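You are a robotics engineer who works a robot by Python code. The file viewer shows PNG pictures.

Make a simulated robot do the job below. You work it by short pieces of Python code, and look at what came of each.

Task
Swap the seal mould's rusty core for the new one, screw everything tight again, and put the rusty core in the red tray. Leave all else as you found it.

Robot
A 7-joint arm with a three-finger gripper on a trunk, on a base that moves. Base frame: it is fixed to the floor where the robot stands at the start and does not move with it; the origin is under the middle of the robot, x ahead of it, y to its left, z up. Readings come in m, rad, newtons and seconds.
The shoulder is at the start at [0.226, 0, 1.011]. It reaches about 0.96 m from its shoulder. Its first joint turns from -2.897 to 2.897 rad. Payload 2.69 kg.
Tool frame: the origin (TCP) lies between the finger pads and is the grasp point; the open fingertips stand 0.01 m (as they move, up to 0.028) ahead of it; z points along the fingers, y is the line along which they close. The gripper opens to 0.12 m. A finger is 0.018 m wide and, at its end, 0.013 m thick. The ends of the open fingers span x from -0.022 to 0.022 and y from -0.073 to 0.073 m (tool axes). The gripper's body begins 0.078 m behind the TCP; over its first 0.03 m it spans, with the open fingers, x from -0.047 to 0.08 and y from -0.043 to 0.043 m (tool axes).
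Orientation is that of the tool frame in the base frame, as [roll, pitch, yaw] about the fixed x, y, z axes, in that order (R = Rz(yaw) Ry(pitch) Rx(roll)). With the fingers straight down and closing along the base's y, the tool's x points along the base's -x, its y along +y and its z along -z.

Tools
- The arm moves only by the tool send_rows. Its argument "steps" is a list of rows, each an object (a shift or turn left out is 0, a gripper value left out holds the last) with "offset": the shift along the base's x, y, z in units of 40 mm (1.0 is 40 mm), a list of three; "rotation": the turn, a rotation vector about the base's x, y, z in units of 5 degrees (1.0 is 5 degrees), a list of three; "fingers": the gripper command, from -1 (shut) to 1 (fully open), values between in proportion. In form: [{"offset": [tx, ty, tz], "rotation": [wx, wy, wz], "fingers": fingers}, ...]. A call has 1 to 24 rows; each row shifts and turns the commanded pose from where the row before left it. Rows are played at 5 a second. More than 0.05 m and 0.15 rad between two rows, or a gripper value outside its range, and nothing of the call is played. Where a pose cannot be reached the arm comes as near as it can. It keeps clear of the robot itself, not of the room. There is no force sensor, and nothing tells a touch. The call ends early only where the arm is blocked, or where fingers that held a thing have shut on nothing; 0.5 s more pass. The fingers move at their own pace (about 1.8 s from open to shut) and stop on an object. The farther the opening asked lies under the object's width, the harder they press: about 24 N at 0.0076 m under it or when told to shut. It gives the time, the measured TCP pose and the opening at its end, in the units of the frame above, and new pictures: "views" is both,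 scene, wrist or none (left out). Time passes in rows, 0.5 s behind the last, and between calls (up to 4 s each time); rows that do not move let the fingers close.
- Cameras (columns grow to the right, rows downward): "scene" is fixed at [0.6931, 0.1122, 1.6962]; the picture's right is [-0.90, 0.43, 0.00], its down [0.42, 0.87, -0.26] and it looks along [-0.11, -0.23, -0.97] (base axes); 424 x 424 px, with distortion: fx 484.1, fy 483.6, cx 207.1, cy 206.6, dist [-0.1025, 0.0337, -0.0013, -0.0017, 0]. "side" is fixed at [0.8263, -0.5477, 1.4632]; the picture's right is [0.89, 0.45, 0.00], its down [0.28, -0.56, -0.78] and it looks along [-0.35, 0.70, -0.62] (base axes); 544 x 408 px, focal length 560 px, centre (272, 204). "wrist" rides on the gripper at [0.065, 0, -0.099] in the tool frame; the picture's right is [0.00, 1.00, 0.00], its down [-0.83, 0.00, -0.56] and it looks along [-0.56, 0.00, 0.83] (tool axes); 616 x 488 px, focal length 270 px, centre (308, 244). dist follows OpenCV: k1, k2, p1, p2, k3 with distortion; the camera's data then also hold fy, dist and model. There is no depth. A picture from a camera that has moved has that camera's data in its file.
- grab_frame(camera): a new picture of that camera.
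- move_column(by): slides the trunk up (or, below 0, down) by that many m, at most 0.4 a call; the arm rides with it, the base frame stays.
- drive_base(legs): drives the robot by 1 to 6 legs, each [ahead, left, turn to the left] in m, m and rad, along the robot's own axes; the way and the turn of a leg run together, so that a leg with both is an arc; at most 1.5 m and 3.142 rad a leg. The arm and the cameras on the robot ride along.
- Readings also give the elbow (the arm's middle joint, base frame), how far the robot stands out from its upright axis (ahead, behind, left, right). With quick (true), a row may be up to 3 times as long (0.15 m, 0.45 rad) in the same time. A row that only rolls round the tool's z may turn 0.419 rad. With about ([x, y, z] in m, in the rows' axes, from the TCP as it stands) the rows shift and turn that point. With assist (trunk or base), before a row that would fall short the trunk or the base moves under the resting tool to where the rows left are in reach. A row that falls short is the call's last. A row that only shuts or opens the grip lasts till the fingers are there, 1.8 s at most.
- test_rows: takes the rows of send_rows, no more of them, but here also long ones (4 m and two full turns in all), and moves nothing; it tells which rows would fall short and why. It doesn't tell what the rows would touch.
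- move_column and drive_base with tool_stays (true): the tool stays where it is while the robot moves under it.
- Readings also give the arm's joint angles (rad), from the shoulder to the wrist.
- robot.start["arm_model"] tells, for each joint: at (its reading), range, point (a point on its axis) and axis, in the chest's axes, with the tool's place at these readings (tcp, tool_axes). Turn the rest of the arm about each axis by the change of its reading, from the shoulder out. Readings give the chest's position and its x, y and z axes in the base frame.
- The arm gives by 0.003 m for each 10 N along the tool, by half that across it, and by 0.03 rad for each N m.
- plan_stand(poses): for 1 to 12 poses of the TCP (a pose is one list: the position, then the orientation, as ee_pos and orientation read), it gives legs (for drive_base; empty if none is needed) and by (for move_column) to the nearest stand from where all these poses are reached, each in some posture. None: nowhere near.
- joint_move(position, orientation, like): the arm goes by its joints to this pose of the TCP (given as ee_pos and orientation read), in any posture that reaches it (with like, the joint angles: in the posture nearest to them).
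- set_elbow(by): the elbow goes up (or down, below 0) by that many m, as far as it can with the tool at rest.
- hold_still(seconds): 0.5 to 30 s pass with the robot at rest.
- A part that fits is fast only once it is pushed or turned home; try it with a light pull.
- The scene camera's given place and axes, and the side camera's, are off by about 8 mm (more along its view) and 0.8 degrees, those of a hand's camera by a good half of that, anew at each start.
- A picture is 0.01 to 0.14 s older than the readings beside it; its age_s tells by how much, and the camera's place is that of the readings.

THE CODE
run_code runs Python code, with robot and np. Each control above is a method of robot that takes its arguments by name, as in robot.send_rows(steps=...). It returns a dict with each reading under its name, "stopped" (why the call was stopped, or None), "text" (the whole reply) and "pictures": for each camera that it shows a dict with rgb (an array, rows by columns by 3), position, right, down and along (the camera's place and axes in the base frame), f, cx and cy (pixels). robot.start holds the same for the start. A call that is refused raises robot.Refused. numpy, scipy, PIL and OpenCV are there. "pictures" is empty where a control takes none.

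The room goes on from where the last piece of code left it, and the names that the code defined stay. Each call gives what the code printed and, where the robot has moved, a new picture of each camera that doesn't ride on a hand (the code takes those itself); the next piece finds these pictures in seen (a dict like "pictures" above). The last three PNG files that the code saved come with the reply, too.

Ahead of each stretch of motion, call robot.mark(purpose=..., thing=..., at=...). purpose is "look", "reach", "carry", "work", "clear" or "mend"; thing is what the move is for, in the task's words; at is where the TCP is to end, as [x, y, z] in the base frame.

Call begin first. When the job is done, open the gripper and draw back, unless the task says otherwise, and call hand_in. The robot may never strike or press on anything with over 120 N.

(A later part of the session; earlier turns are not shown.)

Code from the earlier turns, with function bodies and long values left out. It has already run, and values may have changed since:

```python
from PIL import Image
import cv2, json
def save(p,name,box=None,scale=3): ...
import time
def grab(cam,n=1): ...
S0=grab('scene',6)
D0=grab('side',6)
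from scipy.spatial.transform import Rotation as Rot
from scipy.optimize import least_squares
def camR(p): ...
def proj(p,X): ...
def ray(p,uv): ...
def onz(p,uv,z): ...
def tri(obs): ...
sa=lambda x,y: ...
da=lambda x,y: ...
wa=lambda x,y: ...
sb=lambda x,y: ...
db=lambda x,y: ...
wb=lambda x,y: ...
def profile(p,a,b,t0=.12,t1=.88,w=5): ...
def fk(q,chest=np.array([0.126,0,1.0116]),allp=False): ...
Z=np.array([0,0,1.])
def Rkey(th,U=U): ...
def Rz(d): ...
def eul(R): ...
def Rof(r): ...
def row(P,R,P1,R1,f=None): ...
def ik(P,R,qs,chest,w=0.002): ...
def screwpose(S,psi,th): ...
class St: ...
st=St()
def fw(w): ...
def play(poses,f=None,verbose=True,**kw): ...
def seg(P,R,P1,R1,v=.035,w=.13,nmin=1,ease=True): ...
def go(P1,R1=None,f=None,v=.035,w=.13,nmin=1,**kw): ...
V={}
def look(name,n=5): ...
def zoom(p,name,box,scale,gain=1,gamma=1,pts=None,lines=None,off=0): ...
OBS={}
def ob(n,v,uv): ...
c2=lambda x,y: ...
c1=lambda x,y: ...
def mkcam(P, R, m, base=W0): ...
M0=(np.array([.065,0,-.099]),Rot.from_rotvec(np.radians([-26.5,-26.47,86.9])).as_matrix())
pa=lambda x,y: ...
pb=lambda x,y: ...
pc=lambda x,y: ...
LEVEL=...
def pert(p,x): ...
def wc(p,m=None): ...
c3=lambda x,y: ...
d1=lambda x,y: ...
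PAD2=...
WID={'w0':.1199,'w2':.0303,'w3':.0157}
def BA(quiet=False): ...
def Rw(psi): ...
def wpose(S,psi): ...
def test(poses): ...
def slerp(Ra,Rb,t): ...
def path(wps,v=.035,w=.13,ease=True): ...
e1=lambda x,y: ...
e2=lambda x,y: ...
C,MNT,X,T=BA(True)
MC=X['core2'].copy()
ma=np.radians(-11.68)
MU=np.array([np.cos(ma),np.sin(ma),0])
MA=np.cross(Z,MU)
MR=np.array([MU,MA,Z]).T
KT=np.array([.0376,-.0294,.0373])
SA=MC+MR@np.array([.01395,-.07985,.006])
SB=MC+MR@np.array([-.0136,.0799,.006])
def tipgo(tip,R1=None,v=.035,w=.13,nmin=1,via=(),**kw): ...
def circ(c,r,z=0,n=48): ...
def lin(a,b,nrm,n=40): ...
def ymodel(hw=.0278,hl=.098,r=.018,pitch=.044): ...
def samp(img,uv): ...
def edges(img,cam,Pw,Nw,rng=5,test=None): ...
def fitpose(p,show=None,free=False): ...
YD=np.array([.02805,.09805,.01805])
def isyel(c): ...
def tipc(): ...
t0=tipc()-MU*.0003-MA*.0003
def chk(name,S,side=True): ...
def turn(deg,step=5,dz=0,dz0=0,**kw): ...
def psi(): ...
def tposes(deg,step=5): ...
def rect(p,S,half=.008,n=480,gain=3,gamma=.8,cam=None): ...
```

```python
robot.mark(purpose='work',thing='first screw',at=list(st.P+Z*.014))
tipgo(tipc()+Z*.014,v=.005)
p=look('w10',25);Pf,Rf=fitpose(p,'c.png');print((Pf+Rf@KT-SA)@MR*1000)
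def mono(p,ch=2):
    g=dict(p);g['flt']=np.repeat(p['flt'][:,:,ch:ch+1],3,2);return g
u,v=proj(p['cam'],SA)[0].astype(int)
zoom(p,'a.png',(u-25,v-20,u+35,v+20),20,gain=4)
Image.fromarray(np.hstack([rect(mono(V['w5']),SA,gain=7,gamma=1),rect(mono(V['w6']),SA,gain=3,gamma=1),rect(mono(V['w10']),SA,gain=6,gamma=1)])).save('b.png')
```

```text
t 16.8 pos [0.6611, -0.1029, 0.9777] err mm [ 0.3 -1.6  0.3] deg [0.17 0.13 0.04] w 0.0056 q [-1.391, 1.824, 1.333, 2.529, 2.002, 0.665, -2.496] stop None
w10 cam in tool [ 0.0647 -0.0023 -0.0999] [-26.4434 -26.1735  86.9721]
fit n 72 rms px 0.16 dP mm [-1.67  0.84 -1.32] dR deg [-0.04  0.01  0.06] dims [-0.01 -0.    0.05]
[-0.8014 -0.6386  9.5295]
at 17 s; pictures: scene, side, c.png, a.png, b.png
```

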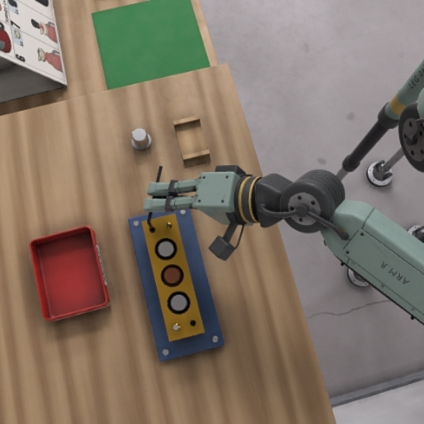

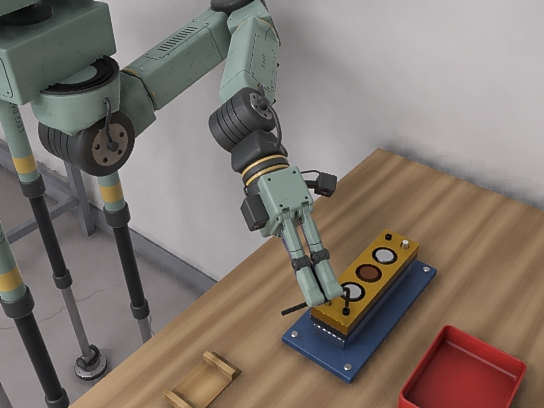

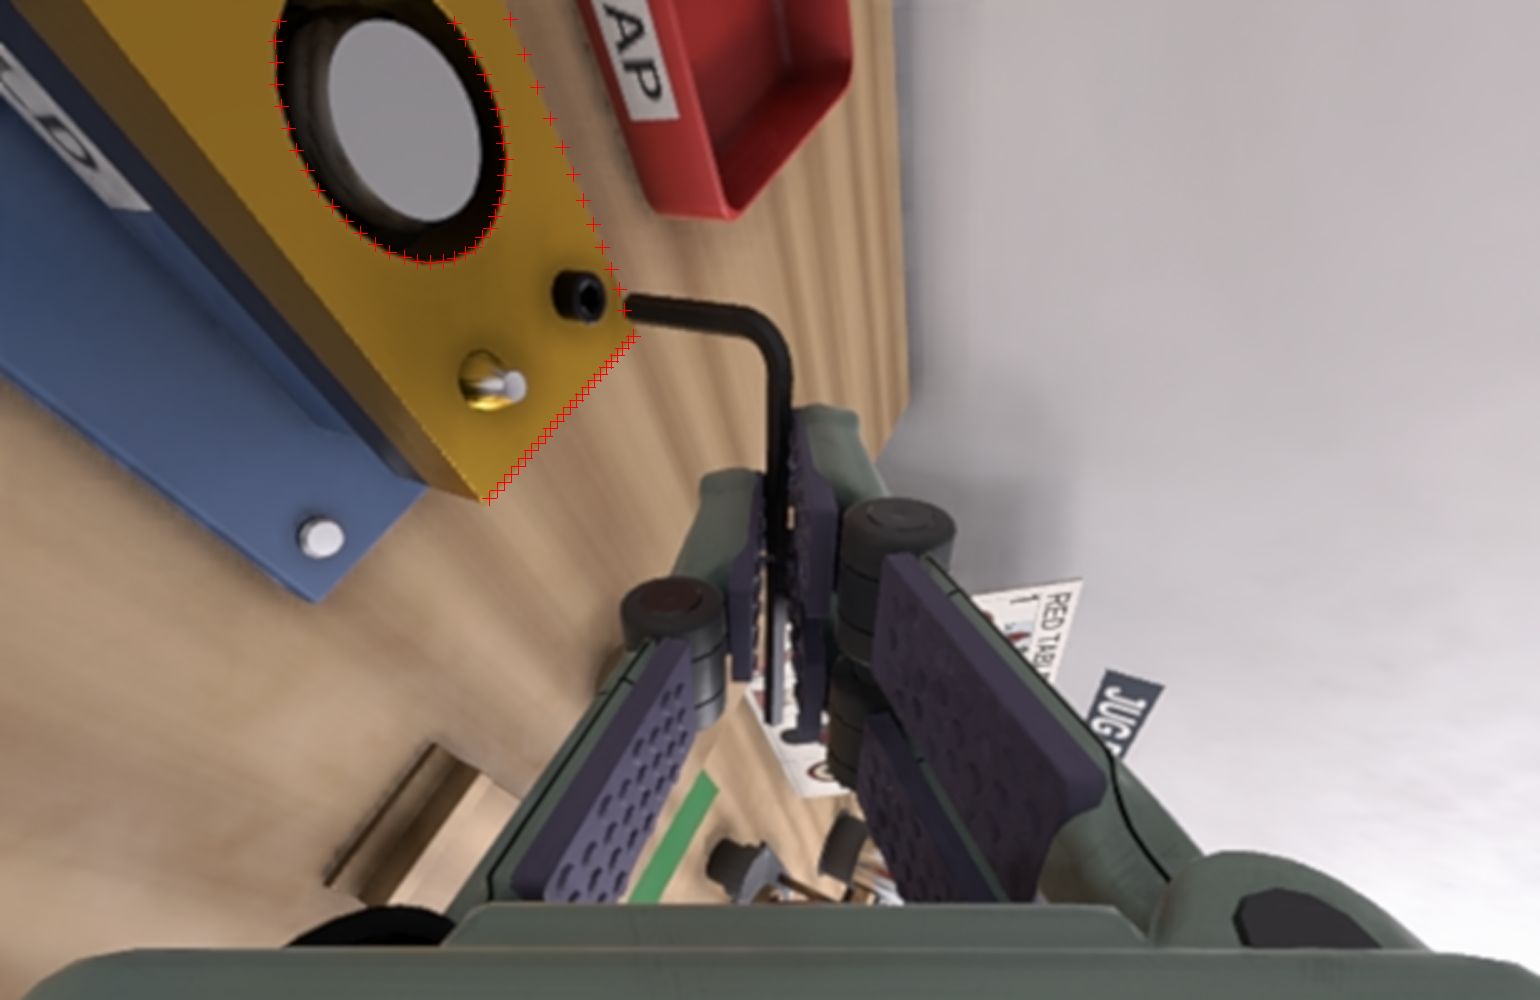

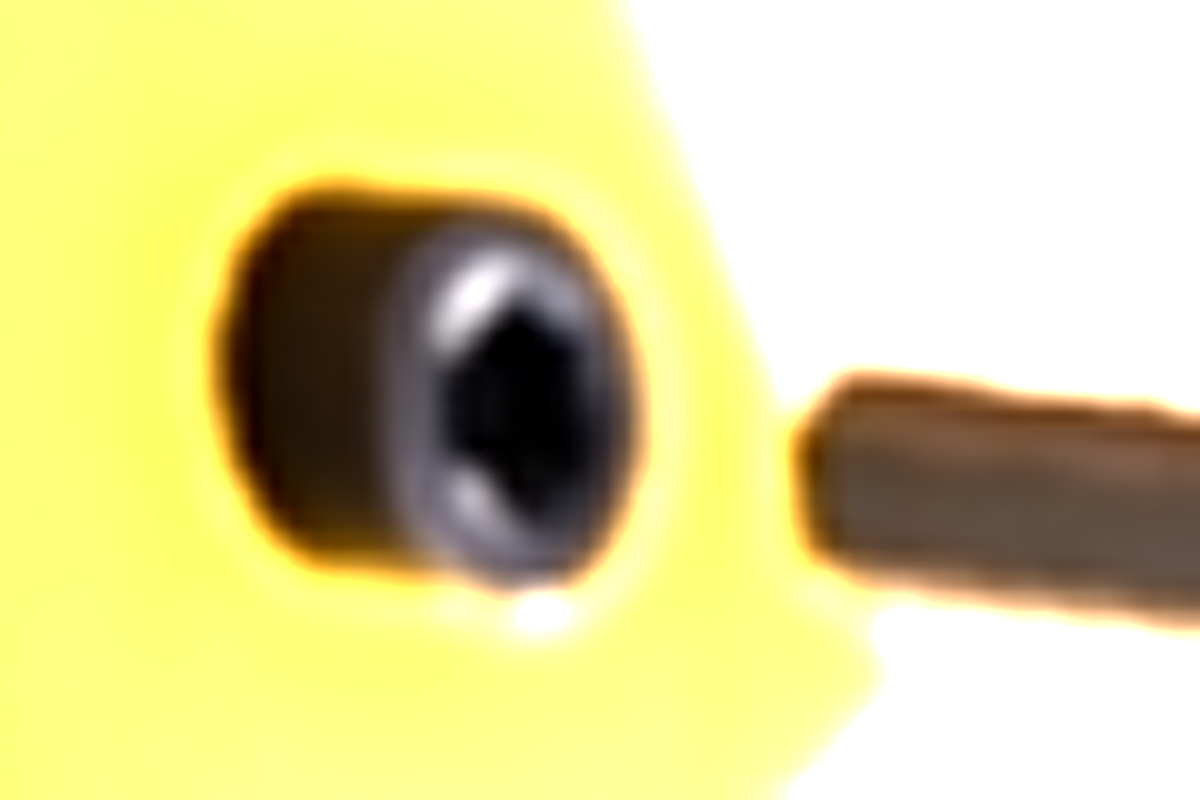

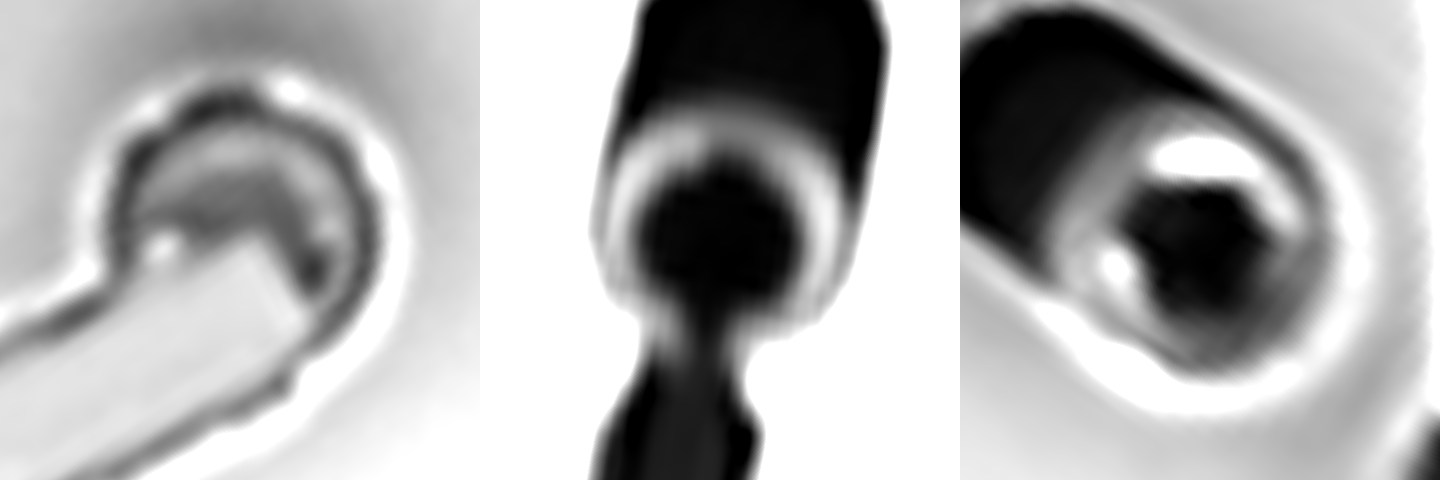

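```python
robot.mark(purpose='carry',thing='hex key',at=list(wpose(SB,89.8)[0]))
bias=np.array([-.0004,.0002,-.0011])
tipgo(SB+Z*.008-bias,Rw(89.8),via=[((SA+SB)/2+Z*.016,Rw(122))])
p=look('w11',25);Pf,Rf=fitpose(p,'c.png');print((Pf+Rf@KT-SB)@MR*1000)
u,v=proj(p['cam'],SB)[0].astype(int)
zoom(p,'a.png',(u-25,v-20,u+35,v+20),20,gain=2.5,pts=proj(p['cam'],[SB,SB-Z*.006]))
Image.fromarray(np.hstack([rect(mono(V['w6']),SA,gain=3,gamma=1),rect(mono(V['w11']),SB,gain=3,gamma=1),rect(V['w11'],SB,gain=6,gamma=1)])).save('b.png')
```

```text
t 19.3 pos [0.6695, 0.1048, 0.9752] err mm [ 0.2 -0.1 -0.7] deg [-0.08  0.02  0.01] w 0.0053 q [-1.253, 1.431, 1.206, 1.485, 0.668, 1.765, -0.291] stop None
w11 cam in tool [ 0.0641  0.0006 -0.0993] [-26.6255 -26.3805  86.8531]
fit n 159 rms px 0.16 dP mm [-0.45  0.1  -0.73] dR deg [-0.01  0.02  0.08] dims [ 0.03 -0.   -0.06]
[ 0.2021 -0.1512  7.6855]
at 19 s; pictures: scene, side, c.png, a.png, b.png
```

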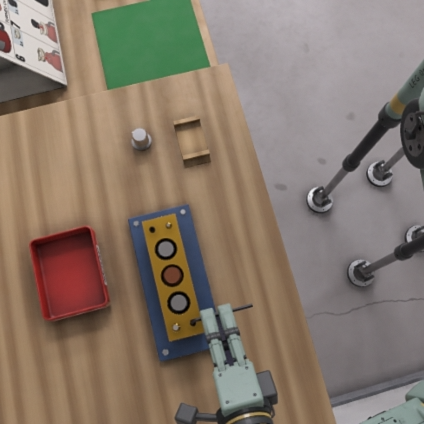

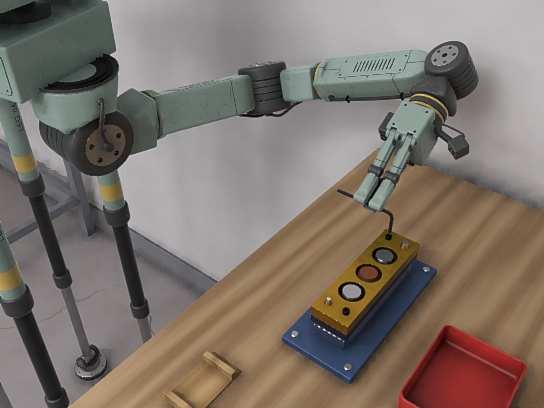

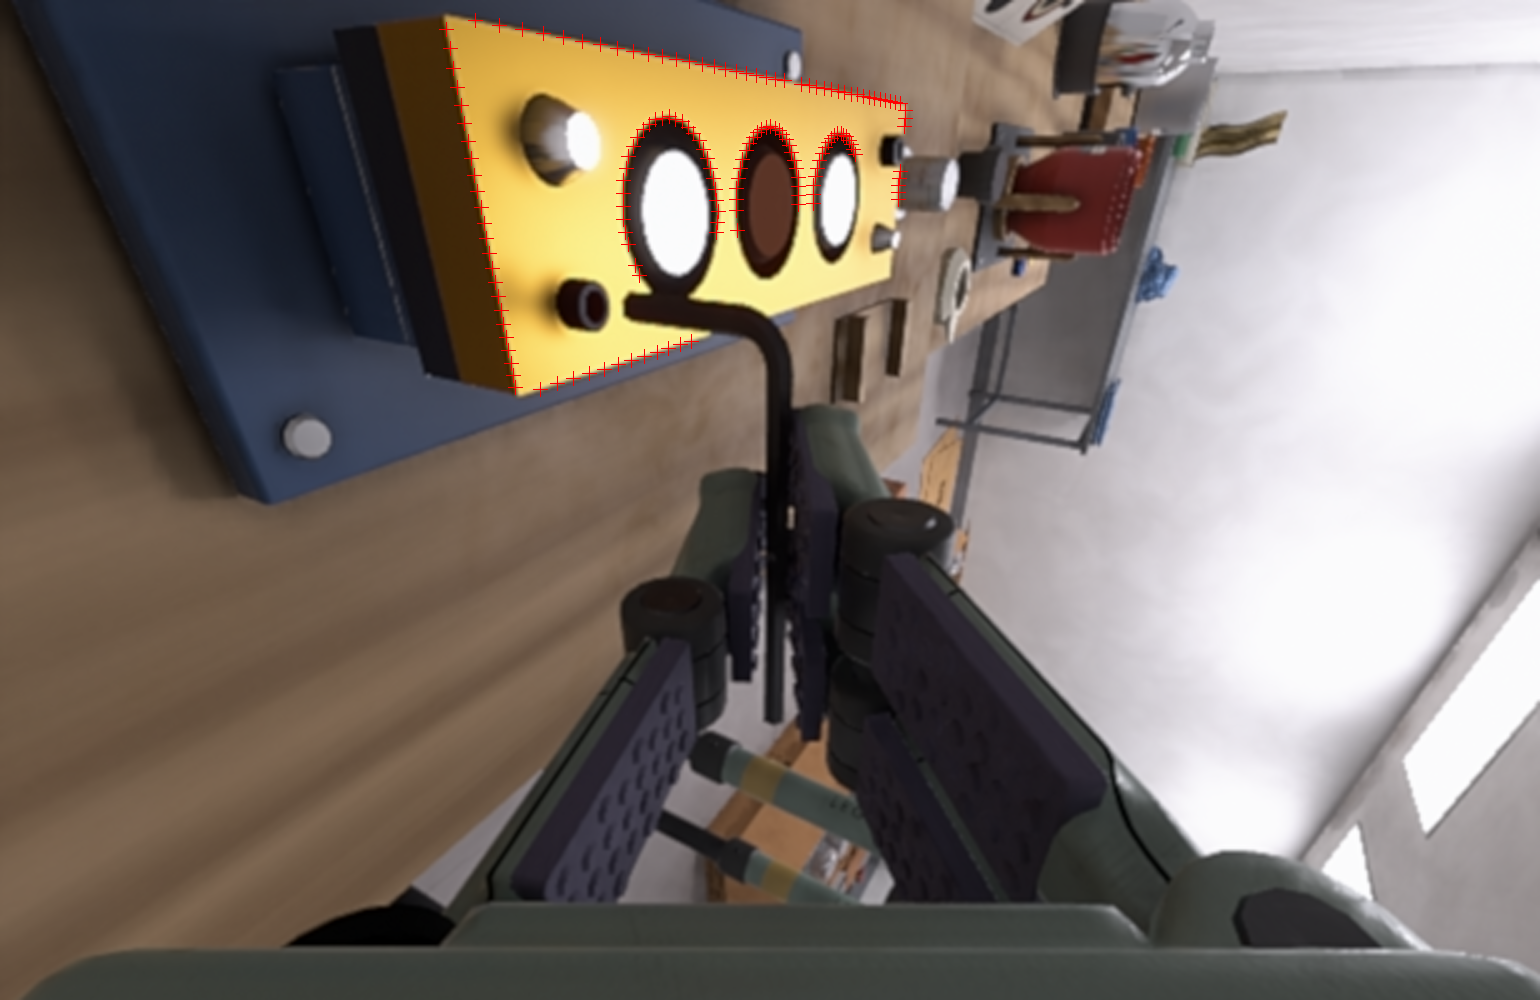

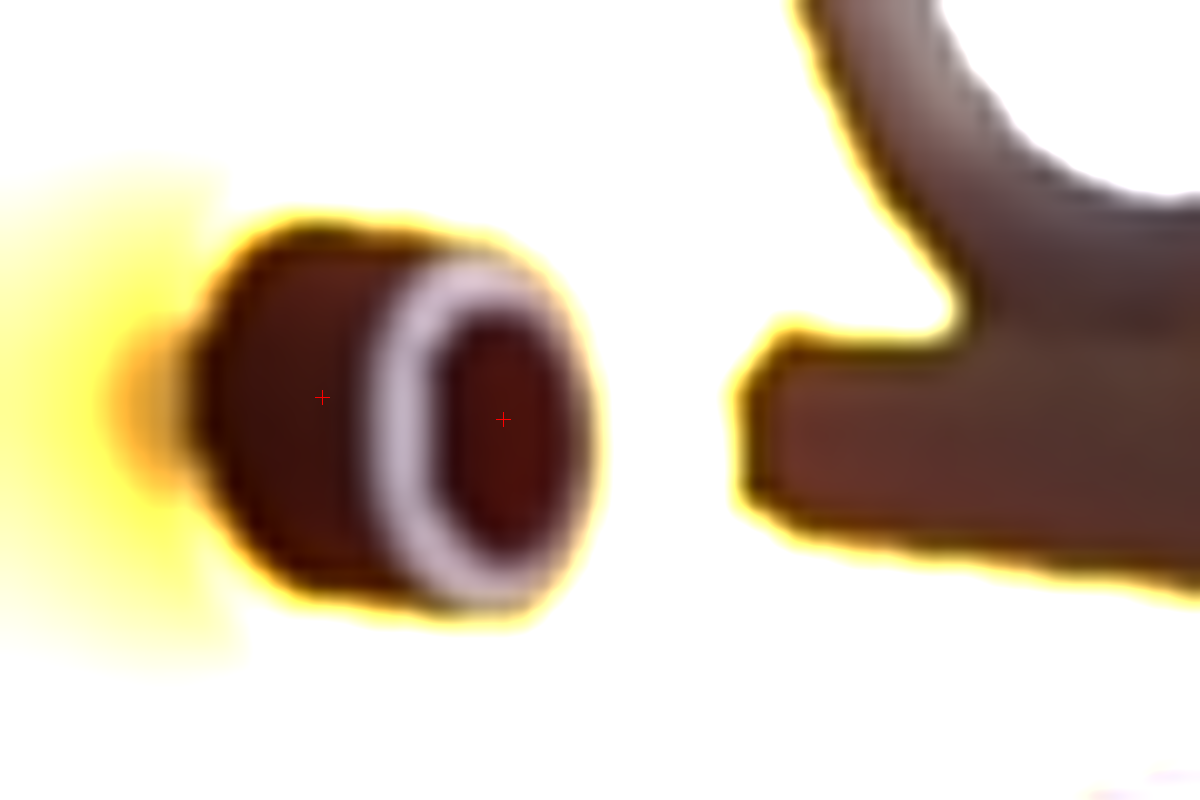

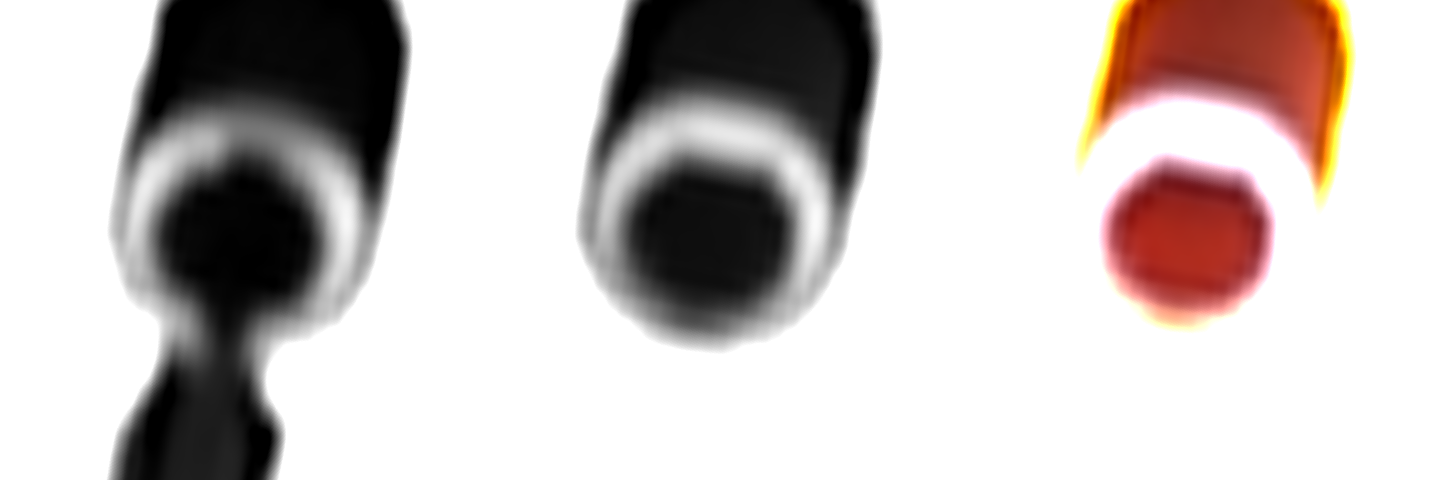

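```python
def lum(p):
    g=dict(p);g['flt']=np.repeat((p['flt']@[.299,.587,.114])[:,:,None],3,2);return g
ims=[]
for nm,S in(('w6',SA),('w11',SB),('w10',SA)):
    p=V[nm];u,v=proj(p['cam'],S)[0].astype(int)
    ims.append(zoom(lum(p),None,(u-10,v-12,u+10,v+12),26,gain=9,off=3))
    if nm=='w11':print(lum(p)['flt'][v-10:v+11,u-8:u+8,0].round().astype(int))
Image.fromarray(np.hstack(ims)).save('a.png')
print(test([(st.P-Z*.012,st.R)]+[(P-Z*.012,R) for P,R in tposes(110)]))
```

```text
[[137 152 156 162 181 201 213 216 225 234 235 233 232 232 232 232]
 [ 48  65  70  76  95 115 127 137 169 208 228 234 234 233 232 232]
 [ 20  24  24  25  38  57  70  78 101 139 185 223 234 233 232 232]
 [ 21  21  21  32  54  72  80  80  79  88 127 185 226 234 233 232]
 [ 19  20  27  49  70  77  78  75  74  77  89 136 200 231 234 232]
 [ 17  20  38  65  75  63  48  43  44  54  71 101 164 221 234 232]
 [ 16  24  47  70  71  45  20  15  18  28  52  80 133 202 231 233]
 [ 15  31  56  68  51  25  12  13  14  17  34  62 113 183 229 234]
 [ 15  35  62  68  40  13  12  14  14  14  20  48  94 162 225 235]
 [ 15  36  65  70  41  12  12  13  14  14  15  38  74 144 220 235]
 [ 15  38  65  71  41  13  12  13  14  14  14  31  62 136 215 234]
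 [ 15  37  65  70  41  12  11  13  13  14  14  26  58 133 212 233]
 [ 15  36  65  70  41  12  11  12  13  14  13  26  56 130 208 232]
 [ 14  34  63  69  40  12  11  12  13  13  14  29  60 133 212 233]
 [ 13  31  58  67  42  15  11  12  13  13  15  36  70 138 215 233]
 [ 13  26  51  66  54  28  11  11  13  15  21  44  85 152 221 234]
 [ 13  19  42  65  68  47  22  11  13  17  31  58 107 177 227 234]
 [ 15  16  32  56  70  63  44  26  22  31  48  75 132 202 231 233]
 [ 15  14  22  42  63  71  64  53  49  56  67 101 166 222 233 232]
 [ 30  25  21  27  45  64  72  72  71  72  90 144 204 232 233 232]
 [110  90  76  67  51  53  66  71  72  90 139 196 229 234 232 232]]
every row is in reach
at 19 s; pictures: scene, side, a.png
```

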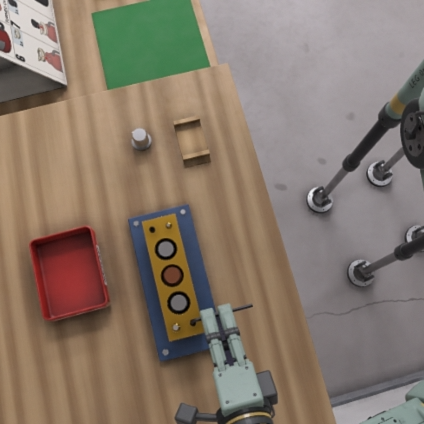

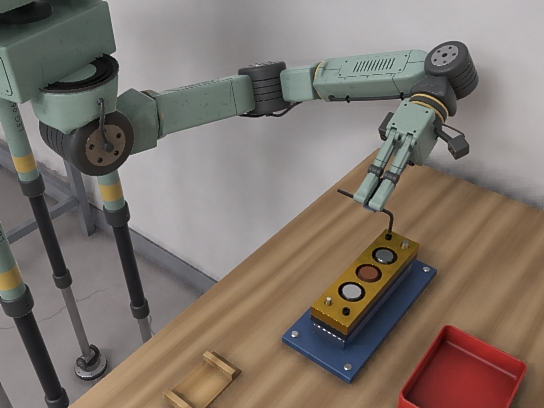

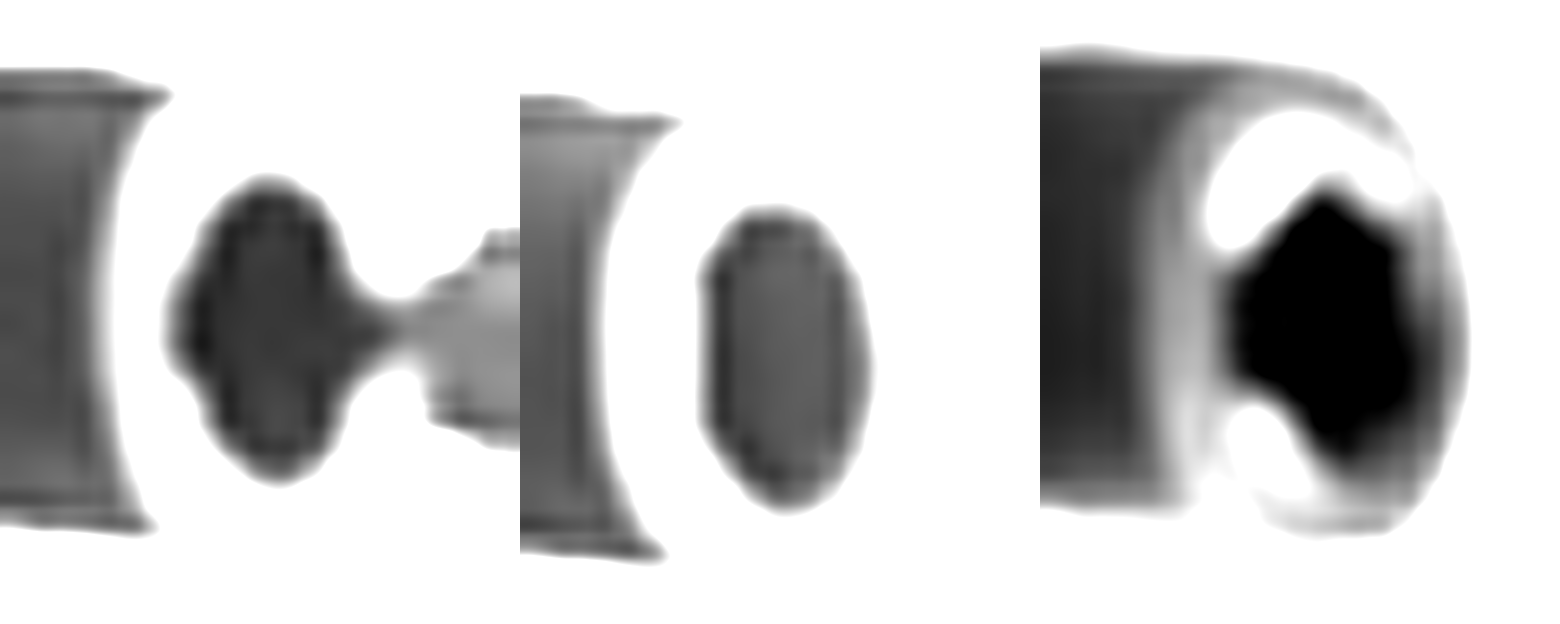

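```python
robot.mark(purpose='work',thing='second screw',at=list(wpose(SB-Z*.004,180)[0]))
t0=tipc()-MU*.0002+MA*.0004
tipgo(t0-Z*.0118,via=[(t0-Z*.005,st.R)],v=.004)
p=chk('w12',SB)
dz=((p['Pf']+p['Rf']@KT-SB))[2]
if dz<-.0033:
    for i,d in enumerate((8,8)):
        turn(d,step=4);chk('w13_%d'%i,SB)
```

```text
t 20.4 pos [0.6684, 0.1056, 0.9633] err mm [-0.8  0.3 -0.8] deg [ 0.09 -0.02  0.13] w 0.0053 q [-1.262, 1.414, 1.218, 1.497, 0.686, 1.758, -0.281] stop None
w12 cam in tool [ 0.0637  0.0006 -0.0992] [-26.5352 -26.3613  86.9386]
fit n 153 rms px 0.14 dP mm [-0.07 -0.13 -0.59] dR deg [-0.01  0.01  0.13] dims [ 0.02  0.   -0.07]
tip-S (u,a,z) mm [-0.5601  0.505  -4.1192] cmd [ 0.2322  0.2851 -2.7   ] rot err deg [ 0.08 -0.01  0.26]
t 21.2 pos [0.6659, 0.0989, 0.9624] err mm [-0.1 -1.5 -1.7] deg [0.04 0.06 0.2 ] w 0.0053 q [-1.344, 1.393, 1.218, 1.614, 0.712, 1.625, -0.379] stop None
w13_0 cam in tool [ 0.0652  0.0008 -0.1004] [-26.6169 -26.3729  86.8719]
fit n 164 rms px 0.19 dP mm [-0.61  1.4   0.28] dR deg [-0.07  0.01  0.1 ] dims [ 0.01 -0.01 -0.16]
tip-S (u,a,z) mm [-0.4547  0.1741 -4.1545] cmd [ 0.2322  0.2851 -2.7   ] rot err deg [-0.03  0.06  0.31]
t 21.9 pos [0.6638, 0.094, 0.9638] err mm [ 0.2 -1.2 -0.3] deg [-0.01 -0.12  0.17] w 0.0053 q [-1.424, 1.377, 1.225, 1.731, 0.75, 1.491, -0.478] stop None
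w13_1 cam in tool [ 0.064  -0.0001 -0.0998] [-26.5067 -26.3378  86.8839]
fit n 176 rms px 0.21 dP mm [-0.99  1.35 -0.99] dR deg [-0.05  0.04  0.08] dims [ 0.01 -0.   -0.17]
tip-S (u,a,z) mm [-0.4908  0.428  -3.9154] cmd [ 0.2322  0.2851 -2.7   ] rot err deg [-0.07 -0.08  0.25]
at 22 s; pictures: scene, side, a.png
```

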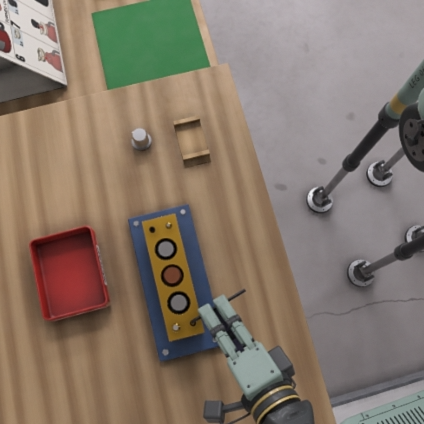

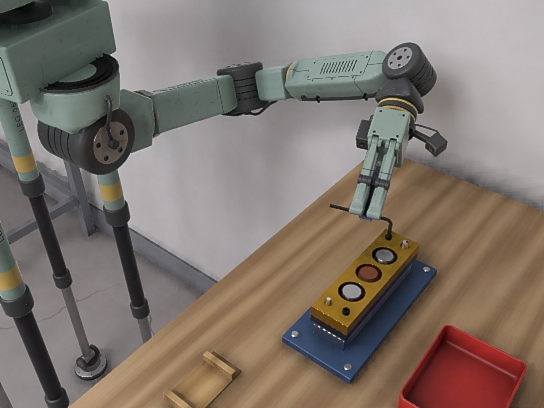

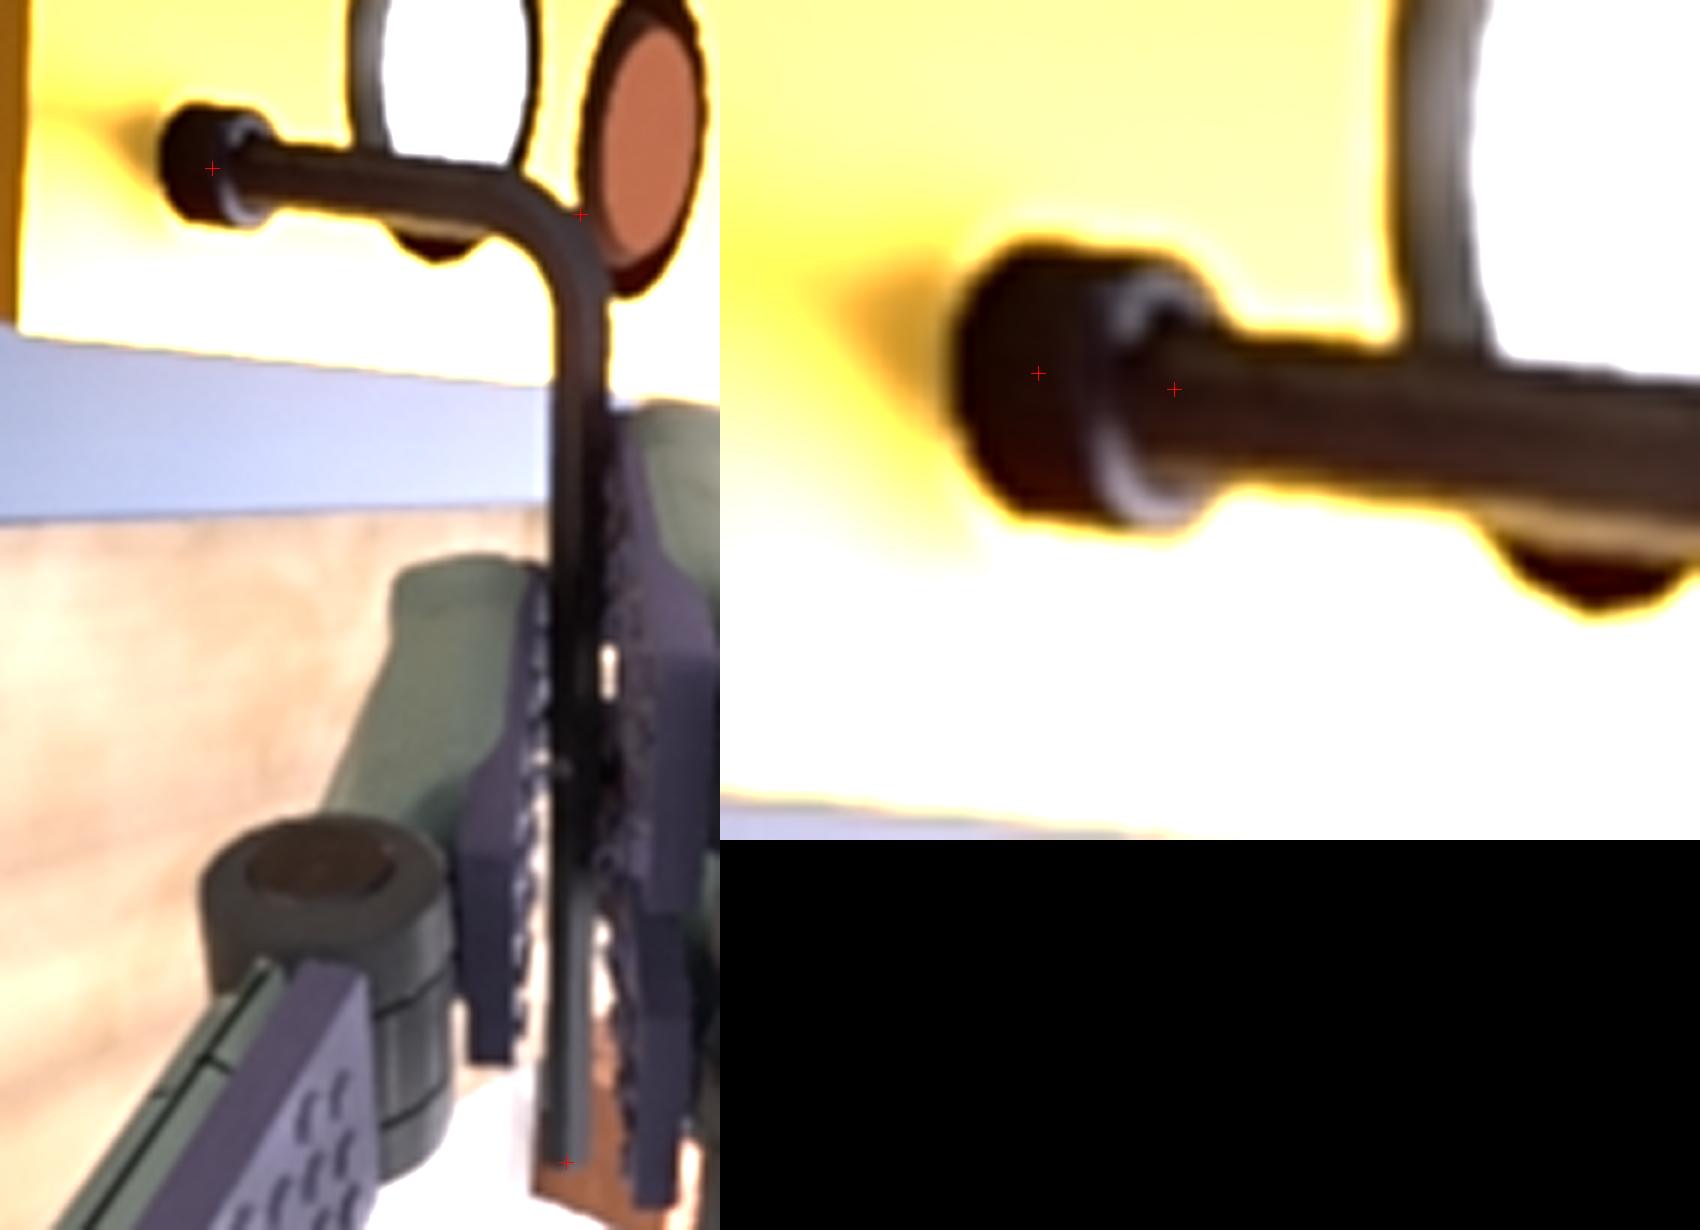

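```python
print(test(tposes(79,4.5)))
turn(79,step=4.5,dz0=-.0003)
p=chk('w14',SB)
tipgo(tipc()+Z*.014,v=.005)
p=look('w15',25);Pf,Rf=fitpose(p);print((Pf+Rf@KT-SB)@MR*1000)
u,v=proj(p['cam'],SB)[0].astype(int)
zoom(p,'c.png',(u-25,v-20,u+35,v+20),20,gain=4,pts=proj(p['cam'],[SB,SB-Z*.006]))
Image.fromarray(np.hstack([rect(lum(V['w10']),SA,gain=6,gamma=1),rect(lum(V['w11']),SB,gain=3,gamma=1),rect(lum(V['w15']),SB,gain=6,gamma=1)])).save('b.png')
```

```text
every row is in reach
t 25.7 pos [0.6814, 0.0465, 0.9632] err mm [ 0.8  1.3 -0.6] deg [-0.06  0.45 -1.6 ] w 0.0056 q [-1.604, 1.749, 1.346, 2.56, 2.199, 0.93, -2.735] stop None
w14 cam in tool [ 0.0648  0.0004 -0.1008] [-26.6262 -26.2849  86.7572]
fit n 133 rms px 0.29 dP mm [-3.09 -0.71  0.24] dR deg [-0.01  0.01  0.15] dims [ 0.02 -0.01 -0.02]
tip-S (u,a,z) mm [-1.4527 -0.0401 -3.5747] cmd [ 0.2322  0.2851 -3.    ] rot err deg [-0.07  0.46 -1.45]
t 26.9 pos [0.6818, 0.0455, 0.9774] err mm [ 1.2  0.3 -0.4] deg [-0.28  0.48 -1.88] w 0.0056 q [-1.607, 1.765, 1.302, 2.546, 2.143, 0.925, -2.714] stop None
w15 cam in tool [ 0.0641 -0.0017 -0.1008] [-26.5852 -26.2753  86.8599]
fit n 147 rms px 0.27 dP mm [-2.52 -0.82 -0.37] dR deg [-0.    0.    0.13] dims [ 0.02 -0.   -0.08]
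[-0.0601 -1.1848  9.8683]
at 27 s; pictures: scene, side, a.png, c.png, b.png
```

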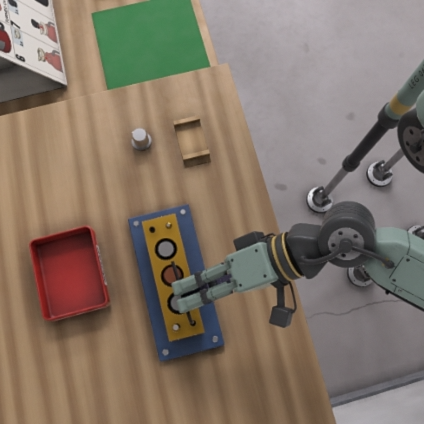

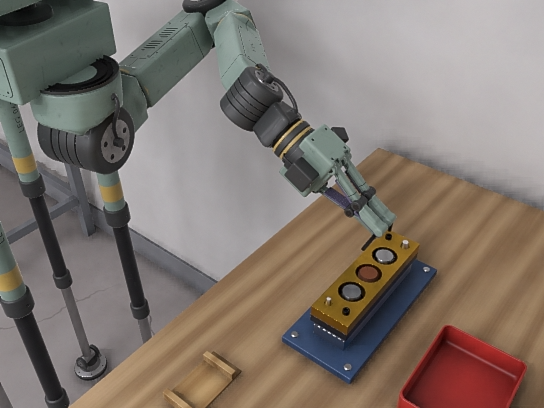

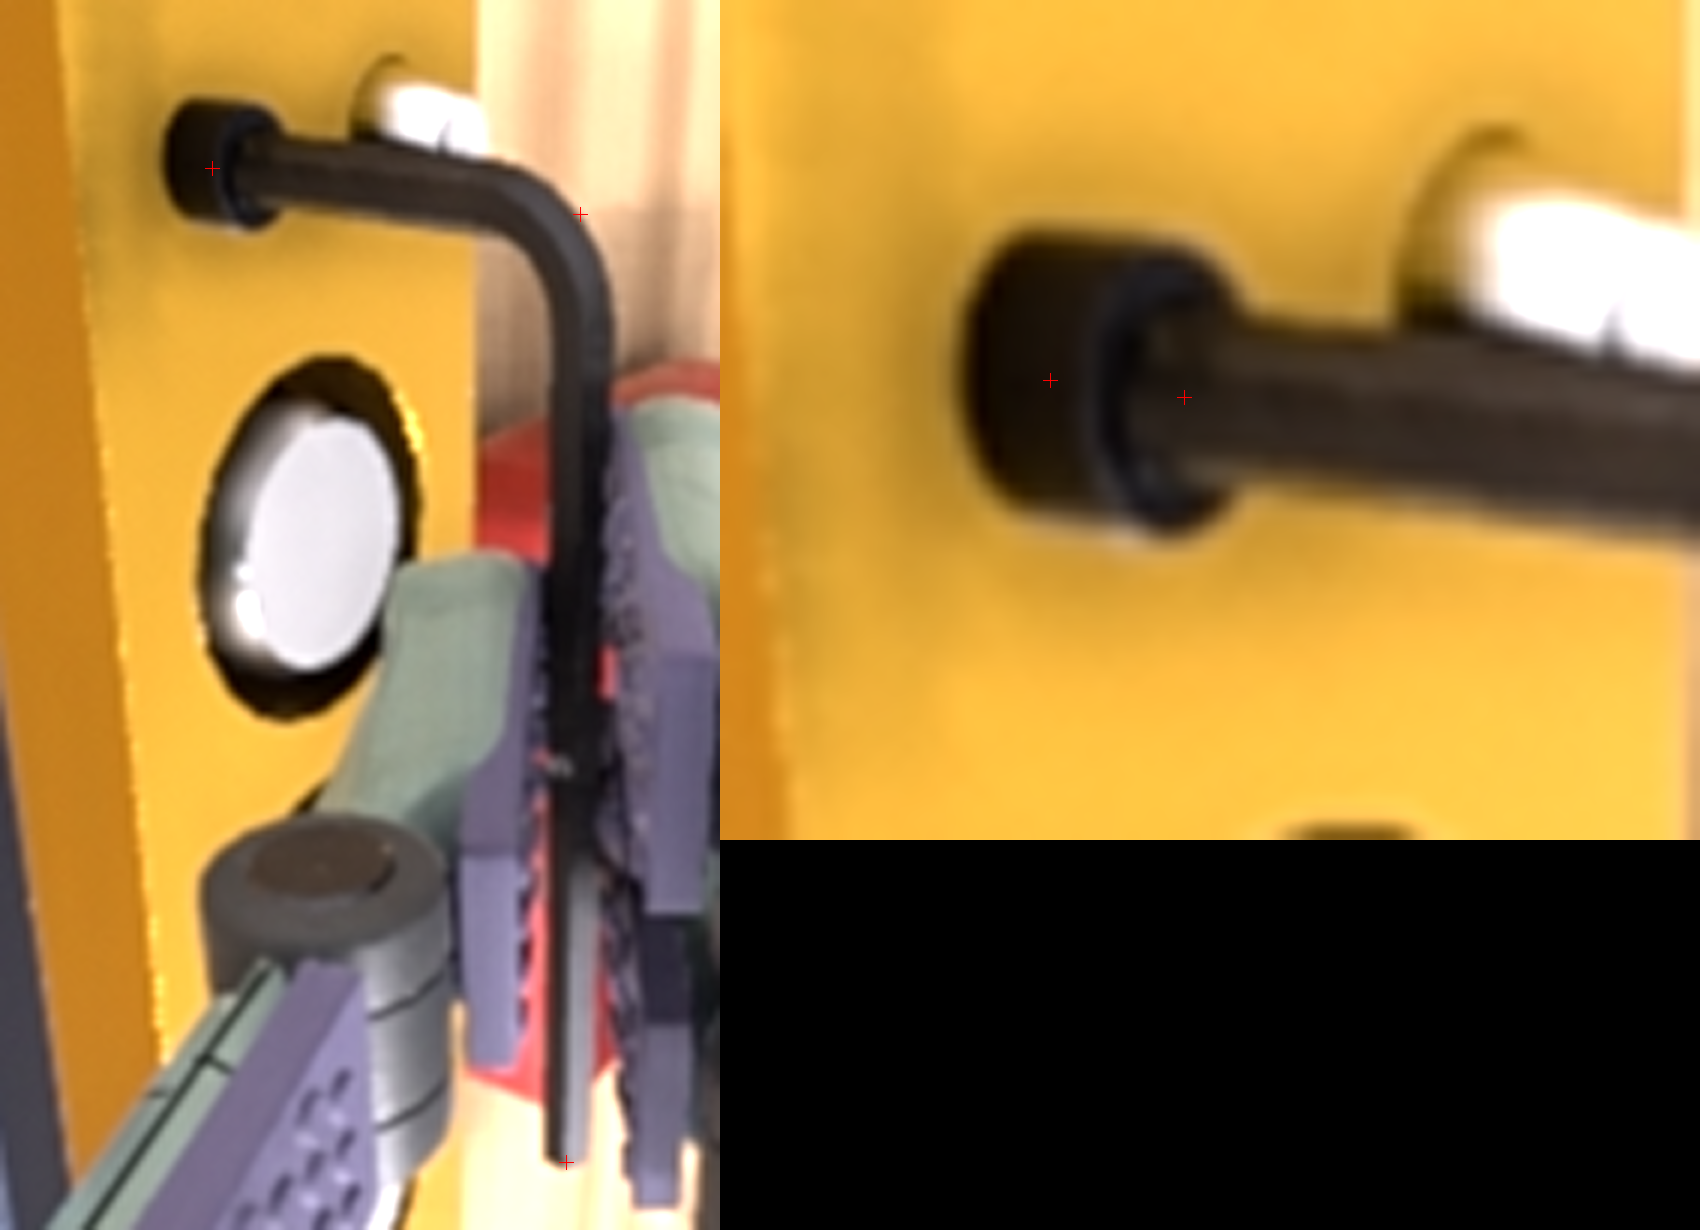

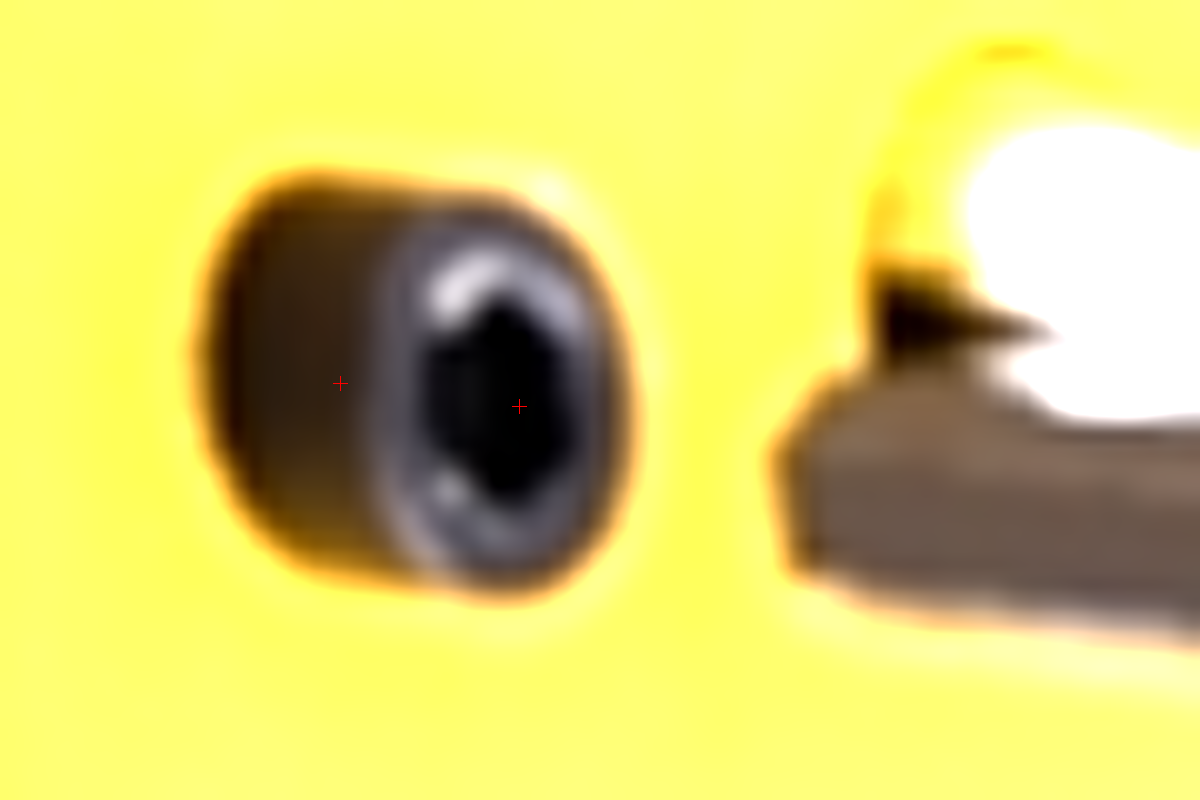

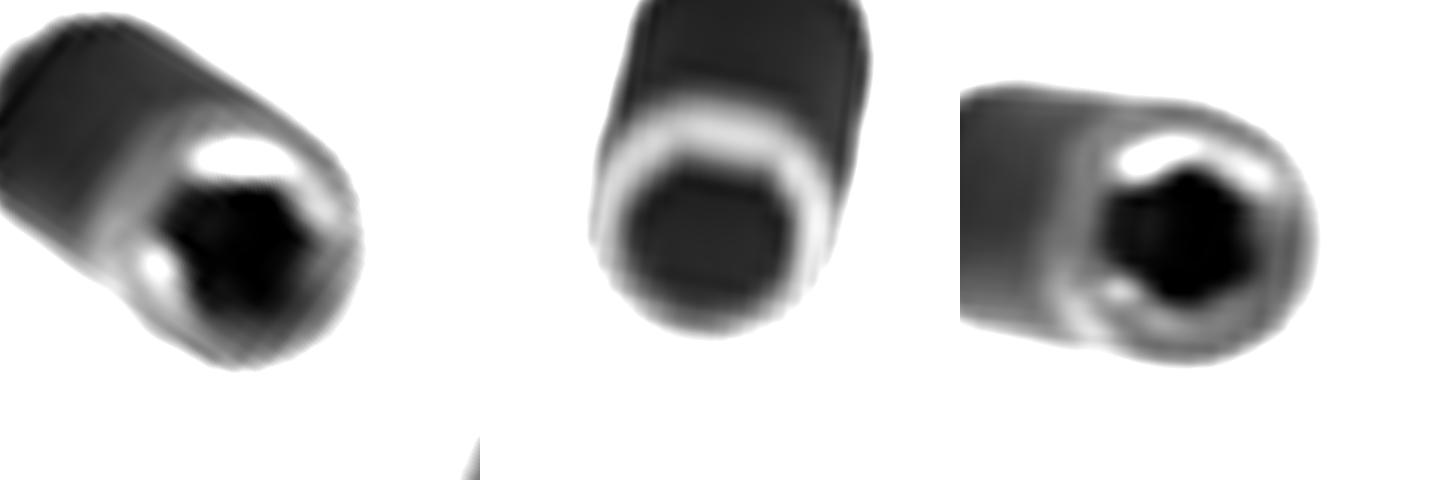

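```python
EDG={}
def addedges(v):
    p=V[v];Pm,Nm=ymodel(*YD);ok,e,n=edges(p['flt'],p['cam'],MC+Pm@MR.T,Nm@MR.T,3);EDG[v]=(Pm[ok],e[ok],n[ok])
for v in V:
    if 'cam' in V[v]:addedges(v)
TIE={'y1':(.028,-.098),'y2':(-.028,-.098),'y3':(-.028,.098),'y4':(.028,.098),'core1':(0,-.044),'core2':(0,0),'core3':(0,.044),'b1':(.042,-.112),'b2':(-.042,-.112),'b4':(.042,.112)}
MC0=MC.copy();ma0=ma
from scipy.sparse import lil_matrix
def BA2():
    names=[n for n in OBS if len(OBS[n])>1];views=sorted(({v for n in names for v in OBS[n]}|set(EDG))-{'scene','side'})
    NB=36
    def cams(x):
        m=(M0[0]+x[12:15],Rot.from_rotvec(x[15:18]).as_matrix()@M0[1])
        C={'scene':pert(S0,x[:6]),'side':pert(D0,x[6:12])};T={}
        for i,v in enumerate(views):
            d=x[NB+6*i:NB+6+6*i];T[v]=(V[v]['P']+d[:3],Rot.from_rotvec(d[3:]).as_matrix()@V[v]['R']);C[v]=mkcam(*T[v],m)
        return C,m,T
    n0=NB+6*len(views)
    X0=np.array([X[n] for n in names])
    sig=np.r_[[.008]*3,[.012]*3,[.008]*3,[.012]*3,[.004]*3,[.007]*3,[.0005,.0005,.0005,.002,.002,.005],[.002,.002,.002,.001,.001,.001],[.01]*6,([.0005]*3+[.0015]*3)*len(views)]
    def res(x):
        C,m,T=cams(x);X=x[n0:].reshape(-1,3);r=[x[:n0]/sig]
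        mc=MC0+x[30:33];mr=Rz(np.degrees(ma0+x[33]))
        for v in C:
            idx=[i for i,n in enumerate(names) if v in OBS[n]]
            if idx:r.append(((proj(C[v],X[idx])-np.array([OBS[names[i]][v] for i in idx]))/.35).ravel())
        for v,(Pm,e,n) in EDG.items(): r.append(((proj(C[v],mc+Pm@mr.T)-e)*n).sum(1)/.8)
        for n,q in TIE.items():
            d=(X[names.index(n)]-mc)@mr;r.append((d[:2]-q)/.0003)
            if n[0]=='y':r.append(d[2:]/.0003)
        for g in LEVEL:
            z=np.array([X[names.index(n),2] for n in g if n in names]);r.append((z-z.mean())/.0002)
        xc,hw,dy,z0,z1,L,toe0,toe1,dth,dz3,_,_=x[18:30]+[.013,.009,0,.010,.028,.048,0,0,0,0,0,0]
        for v,c,f,s,t,uv in PAD2:
            Pp=np.array([f*xc+s*hw,(-1 if f==0 else 1)*(WID[v]/2+dy+(1-t)*(toe0 if v=='w0' else toe1)),{'w0':z0,'w2':z1,'w3':z1+dz3}[v]-L*(1-t)+(dth if f==0 else 0)])
            r.append((proj(C[v if c=='wrist' else c],T[v][0]+T[v][1]@Pp)[0]-uv)/.7)
        return np.concatenate(r)
    x0=np.r_[np.zeros(n0),X0.ravel()];x0[12:15]=MNT[0]-M0[0]
    s=least_squares(res,x0,x_scale=1e-3,max_nfev=6)
    s=least_squares(res,s.x,x_scale=1e-3,loss='soft_l1',f_scale=1.5,max_nfev=6)
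    cov=np.linalg.inv(s.jac.T@s.jac);sd=np.sqrt(np.diag(cov))
    print('rms',np.sqrt(np.mean(s.fun**2)),views);print((s.x[:n0]*1000).reshape(-1,6).round(2));print('sd',(sd[:36]*1000).reshape(-1,6).round(2))
    C,m,T=cams(s.x)
    return C,m,dict(zip(names,s.x[n0:].reshape(-1,3))),T,MC0+s.x[30:33],ma0+s.x[33]
t_=time.time();out=BA2();print(time.time()-t_)
```

```text
rms 0.4895707683540794 ['w0', 'w1', 'w10', 'w11', 'w12', 'w13_0', 'w13_1', 'w14', 'w15', 'w2', 'w3', 'w5', 'w6', 'w7', 'w8', 'w9']
[[  2.73   0.8  -13.25  -6.59   5.44 -10.25]
 [ -0.39  -1.99   5.83   6.14   3.36  -6.71]
 [ -3.61  -2.28  -6.68  -4.21   4.46  -4.94]
 [  0.09  -0.28   0.33  -1.64  -1.49  -1.28]
 [  1.69   1.74   0.25  -0.86  -0.    -0.  ]
 [  0.54   0.78   1.41  -1.98   0.    -0.  ]
 [ -0.59  -0.06  -0.34   0.35   1.39  -0.42]
 [  0.02   0.15   0.47  -0.17  -0.15   1.07]
 [  0.01   0.6   -0.85  -0.31   0.27   0.32]
 [ -0.15  -0.61  -0.23   0.17   0.07  -0.5 ]
 [  0.24  -0.86  -0.11   0.31  -0.21   0.24]
 [ -0.09   0.49   0.65  -0.94  -0.08   0.3 ]
 [ -0.26   0.65  -0.38   0.1    0.48  -0.31]
 [ -0.83  -0.24   0.68  -0.38   0.26   0.5 ]
 [ -0.35  -0.34   0.09   0.1   -0.06   0.23]
 [  0.03  -0.1    0.35   0.7   -0.51   0.01]
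 [  0.71   1.09  -0.16   0.19  -0.09  -0.69]
 [  0.69   0.12  -0.09  -0.04   0.39  -1.5 ]
 [  0.64  -0.59   0.54   0.1   -0.17   0.05]
 [ -0.32   0.07  -0.12  -0.43   0.27   0.3 ]
 [  0.3   -0.51  -0.04   0.12  -0.05  -0.24]
 [  0.03   0.34  -0.32  -0.38   0.66   0.31]]
sd [[ 3.23  3.14  1.76  4.05  4.1   1.58]
 [ 2.72  1.6   2.18  2.86  3.61  2.01]
 [ 0.22  0.14  0.32  0.72  0.99  0.99]
 [ 0.1   0.08  0.15  0.48  0.54  0.29]
 [ 0.21  0.18  0.28  0.72  1.    1.  ]
 [ 0.22  0.24  0.26  1.14 10.   10.  ]]
3.0797955989837646
at 27 s; pictures: none, as the robot has not moved
```

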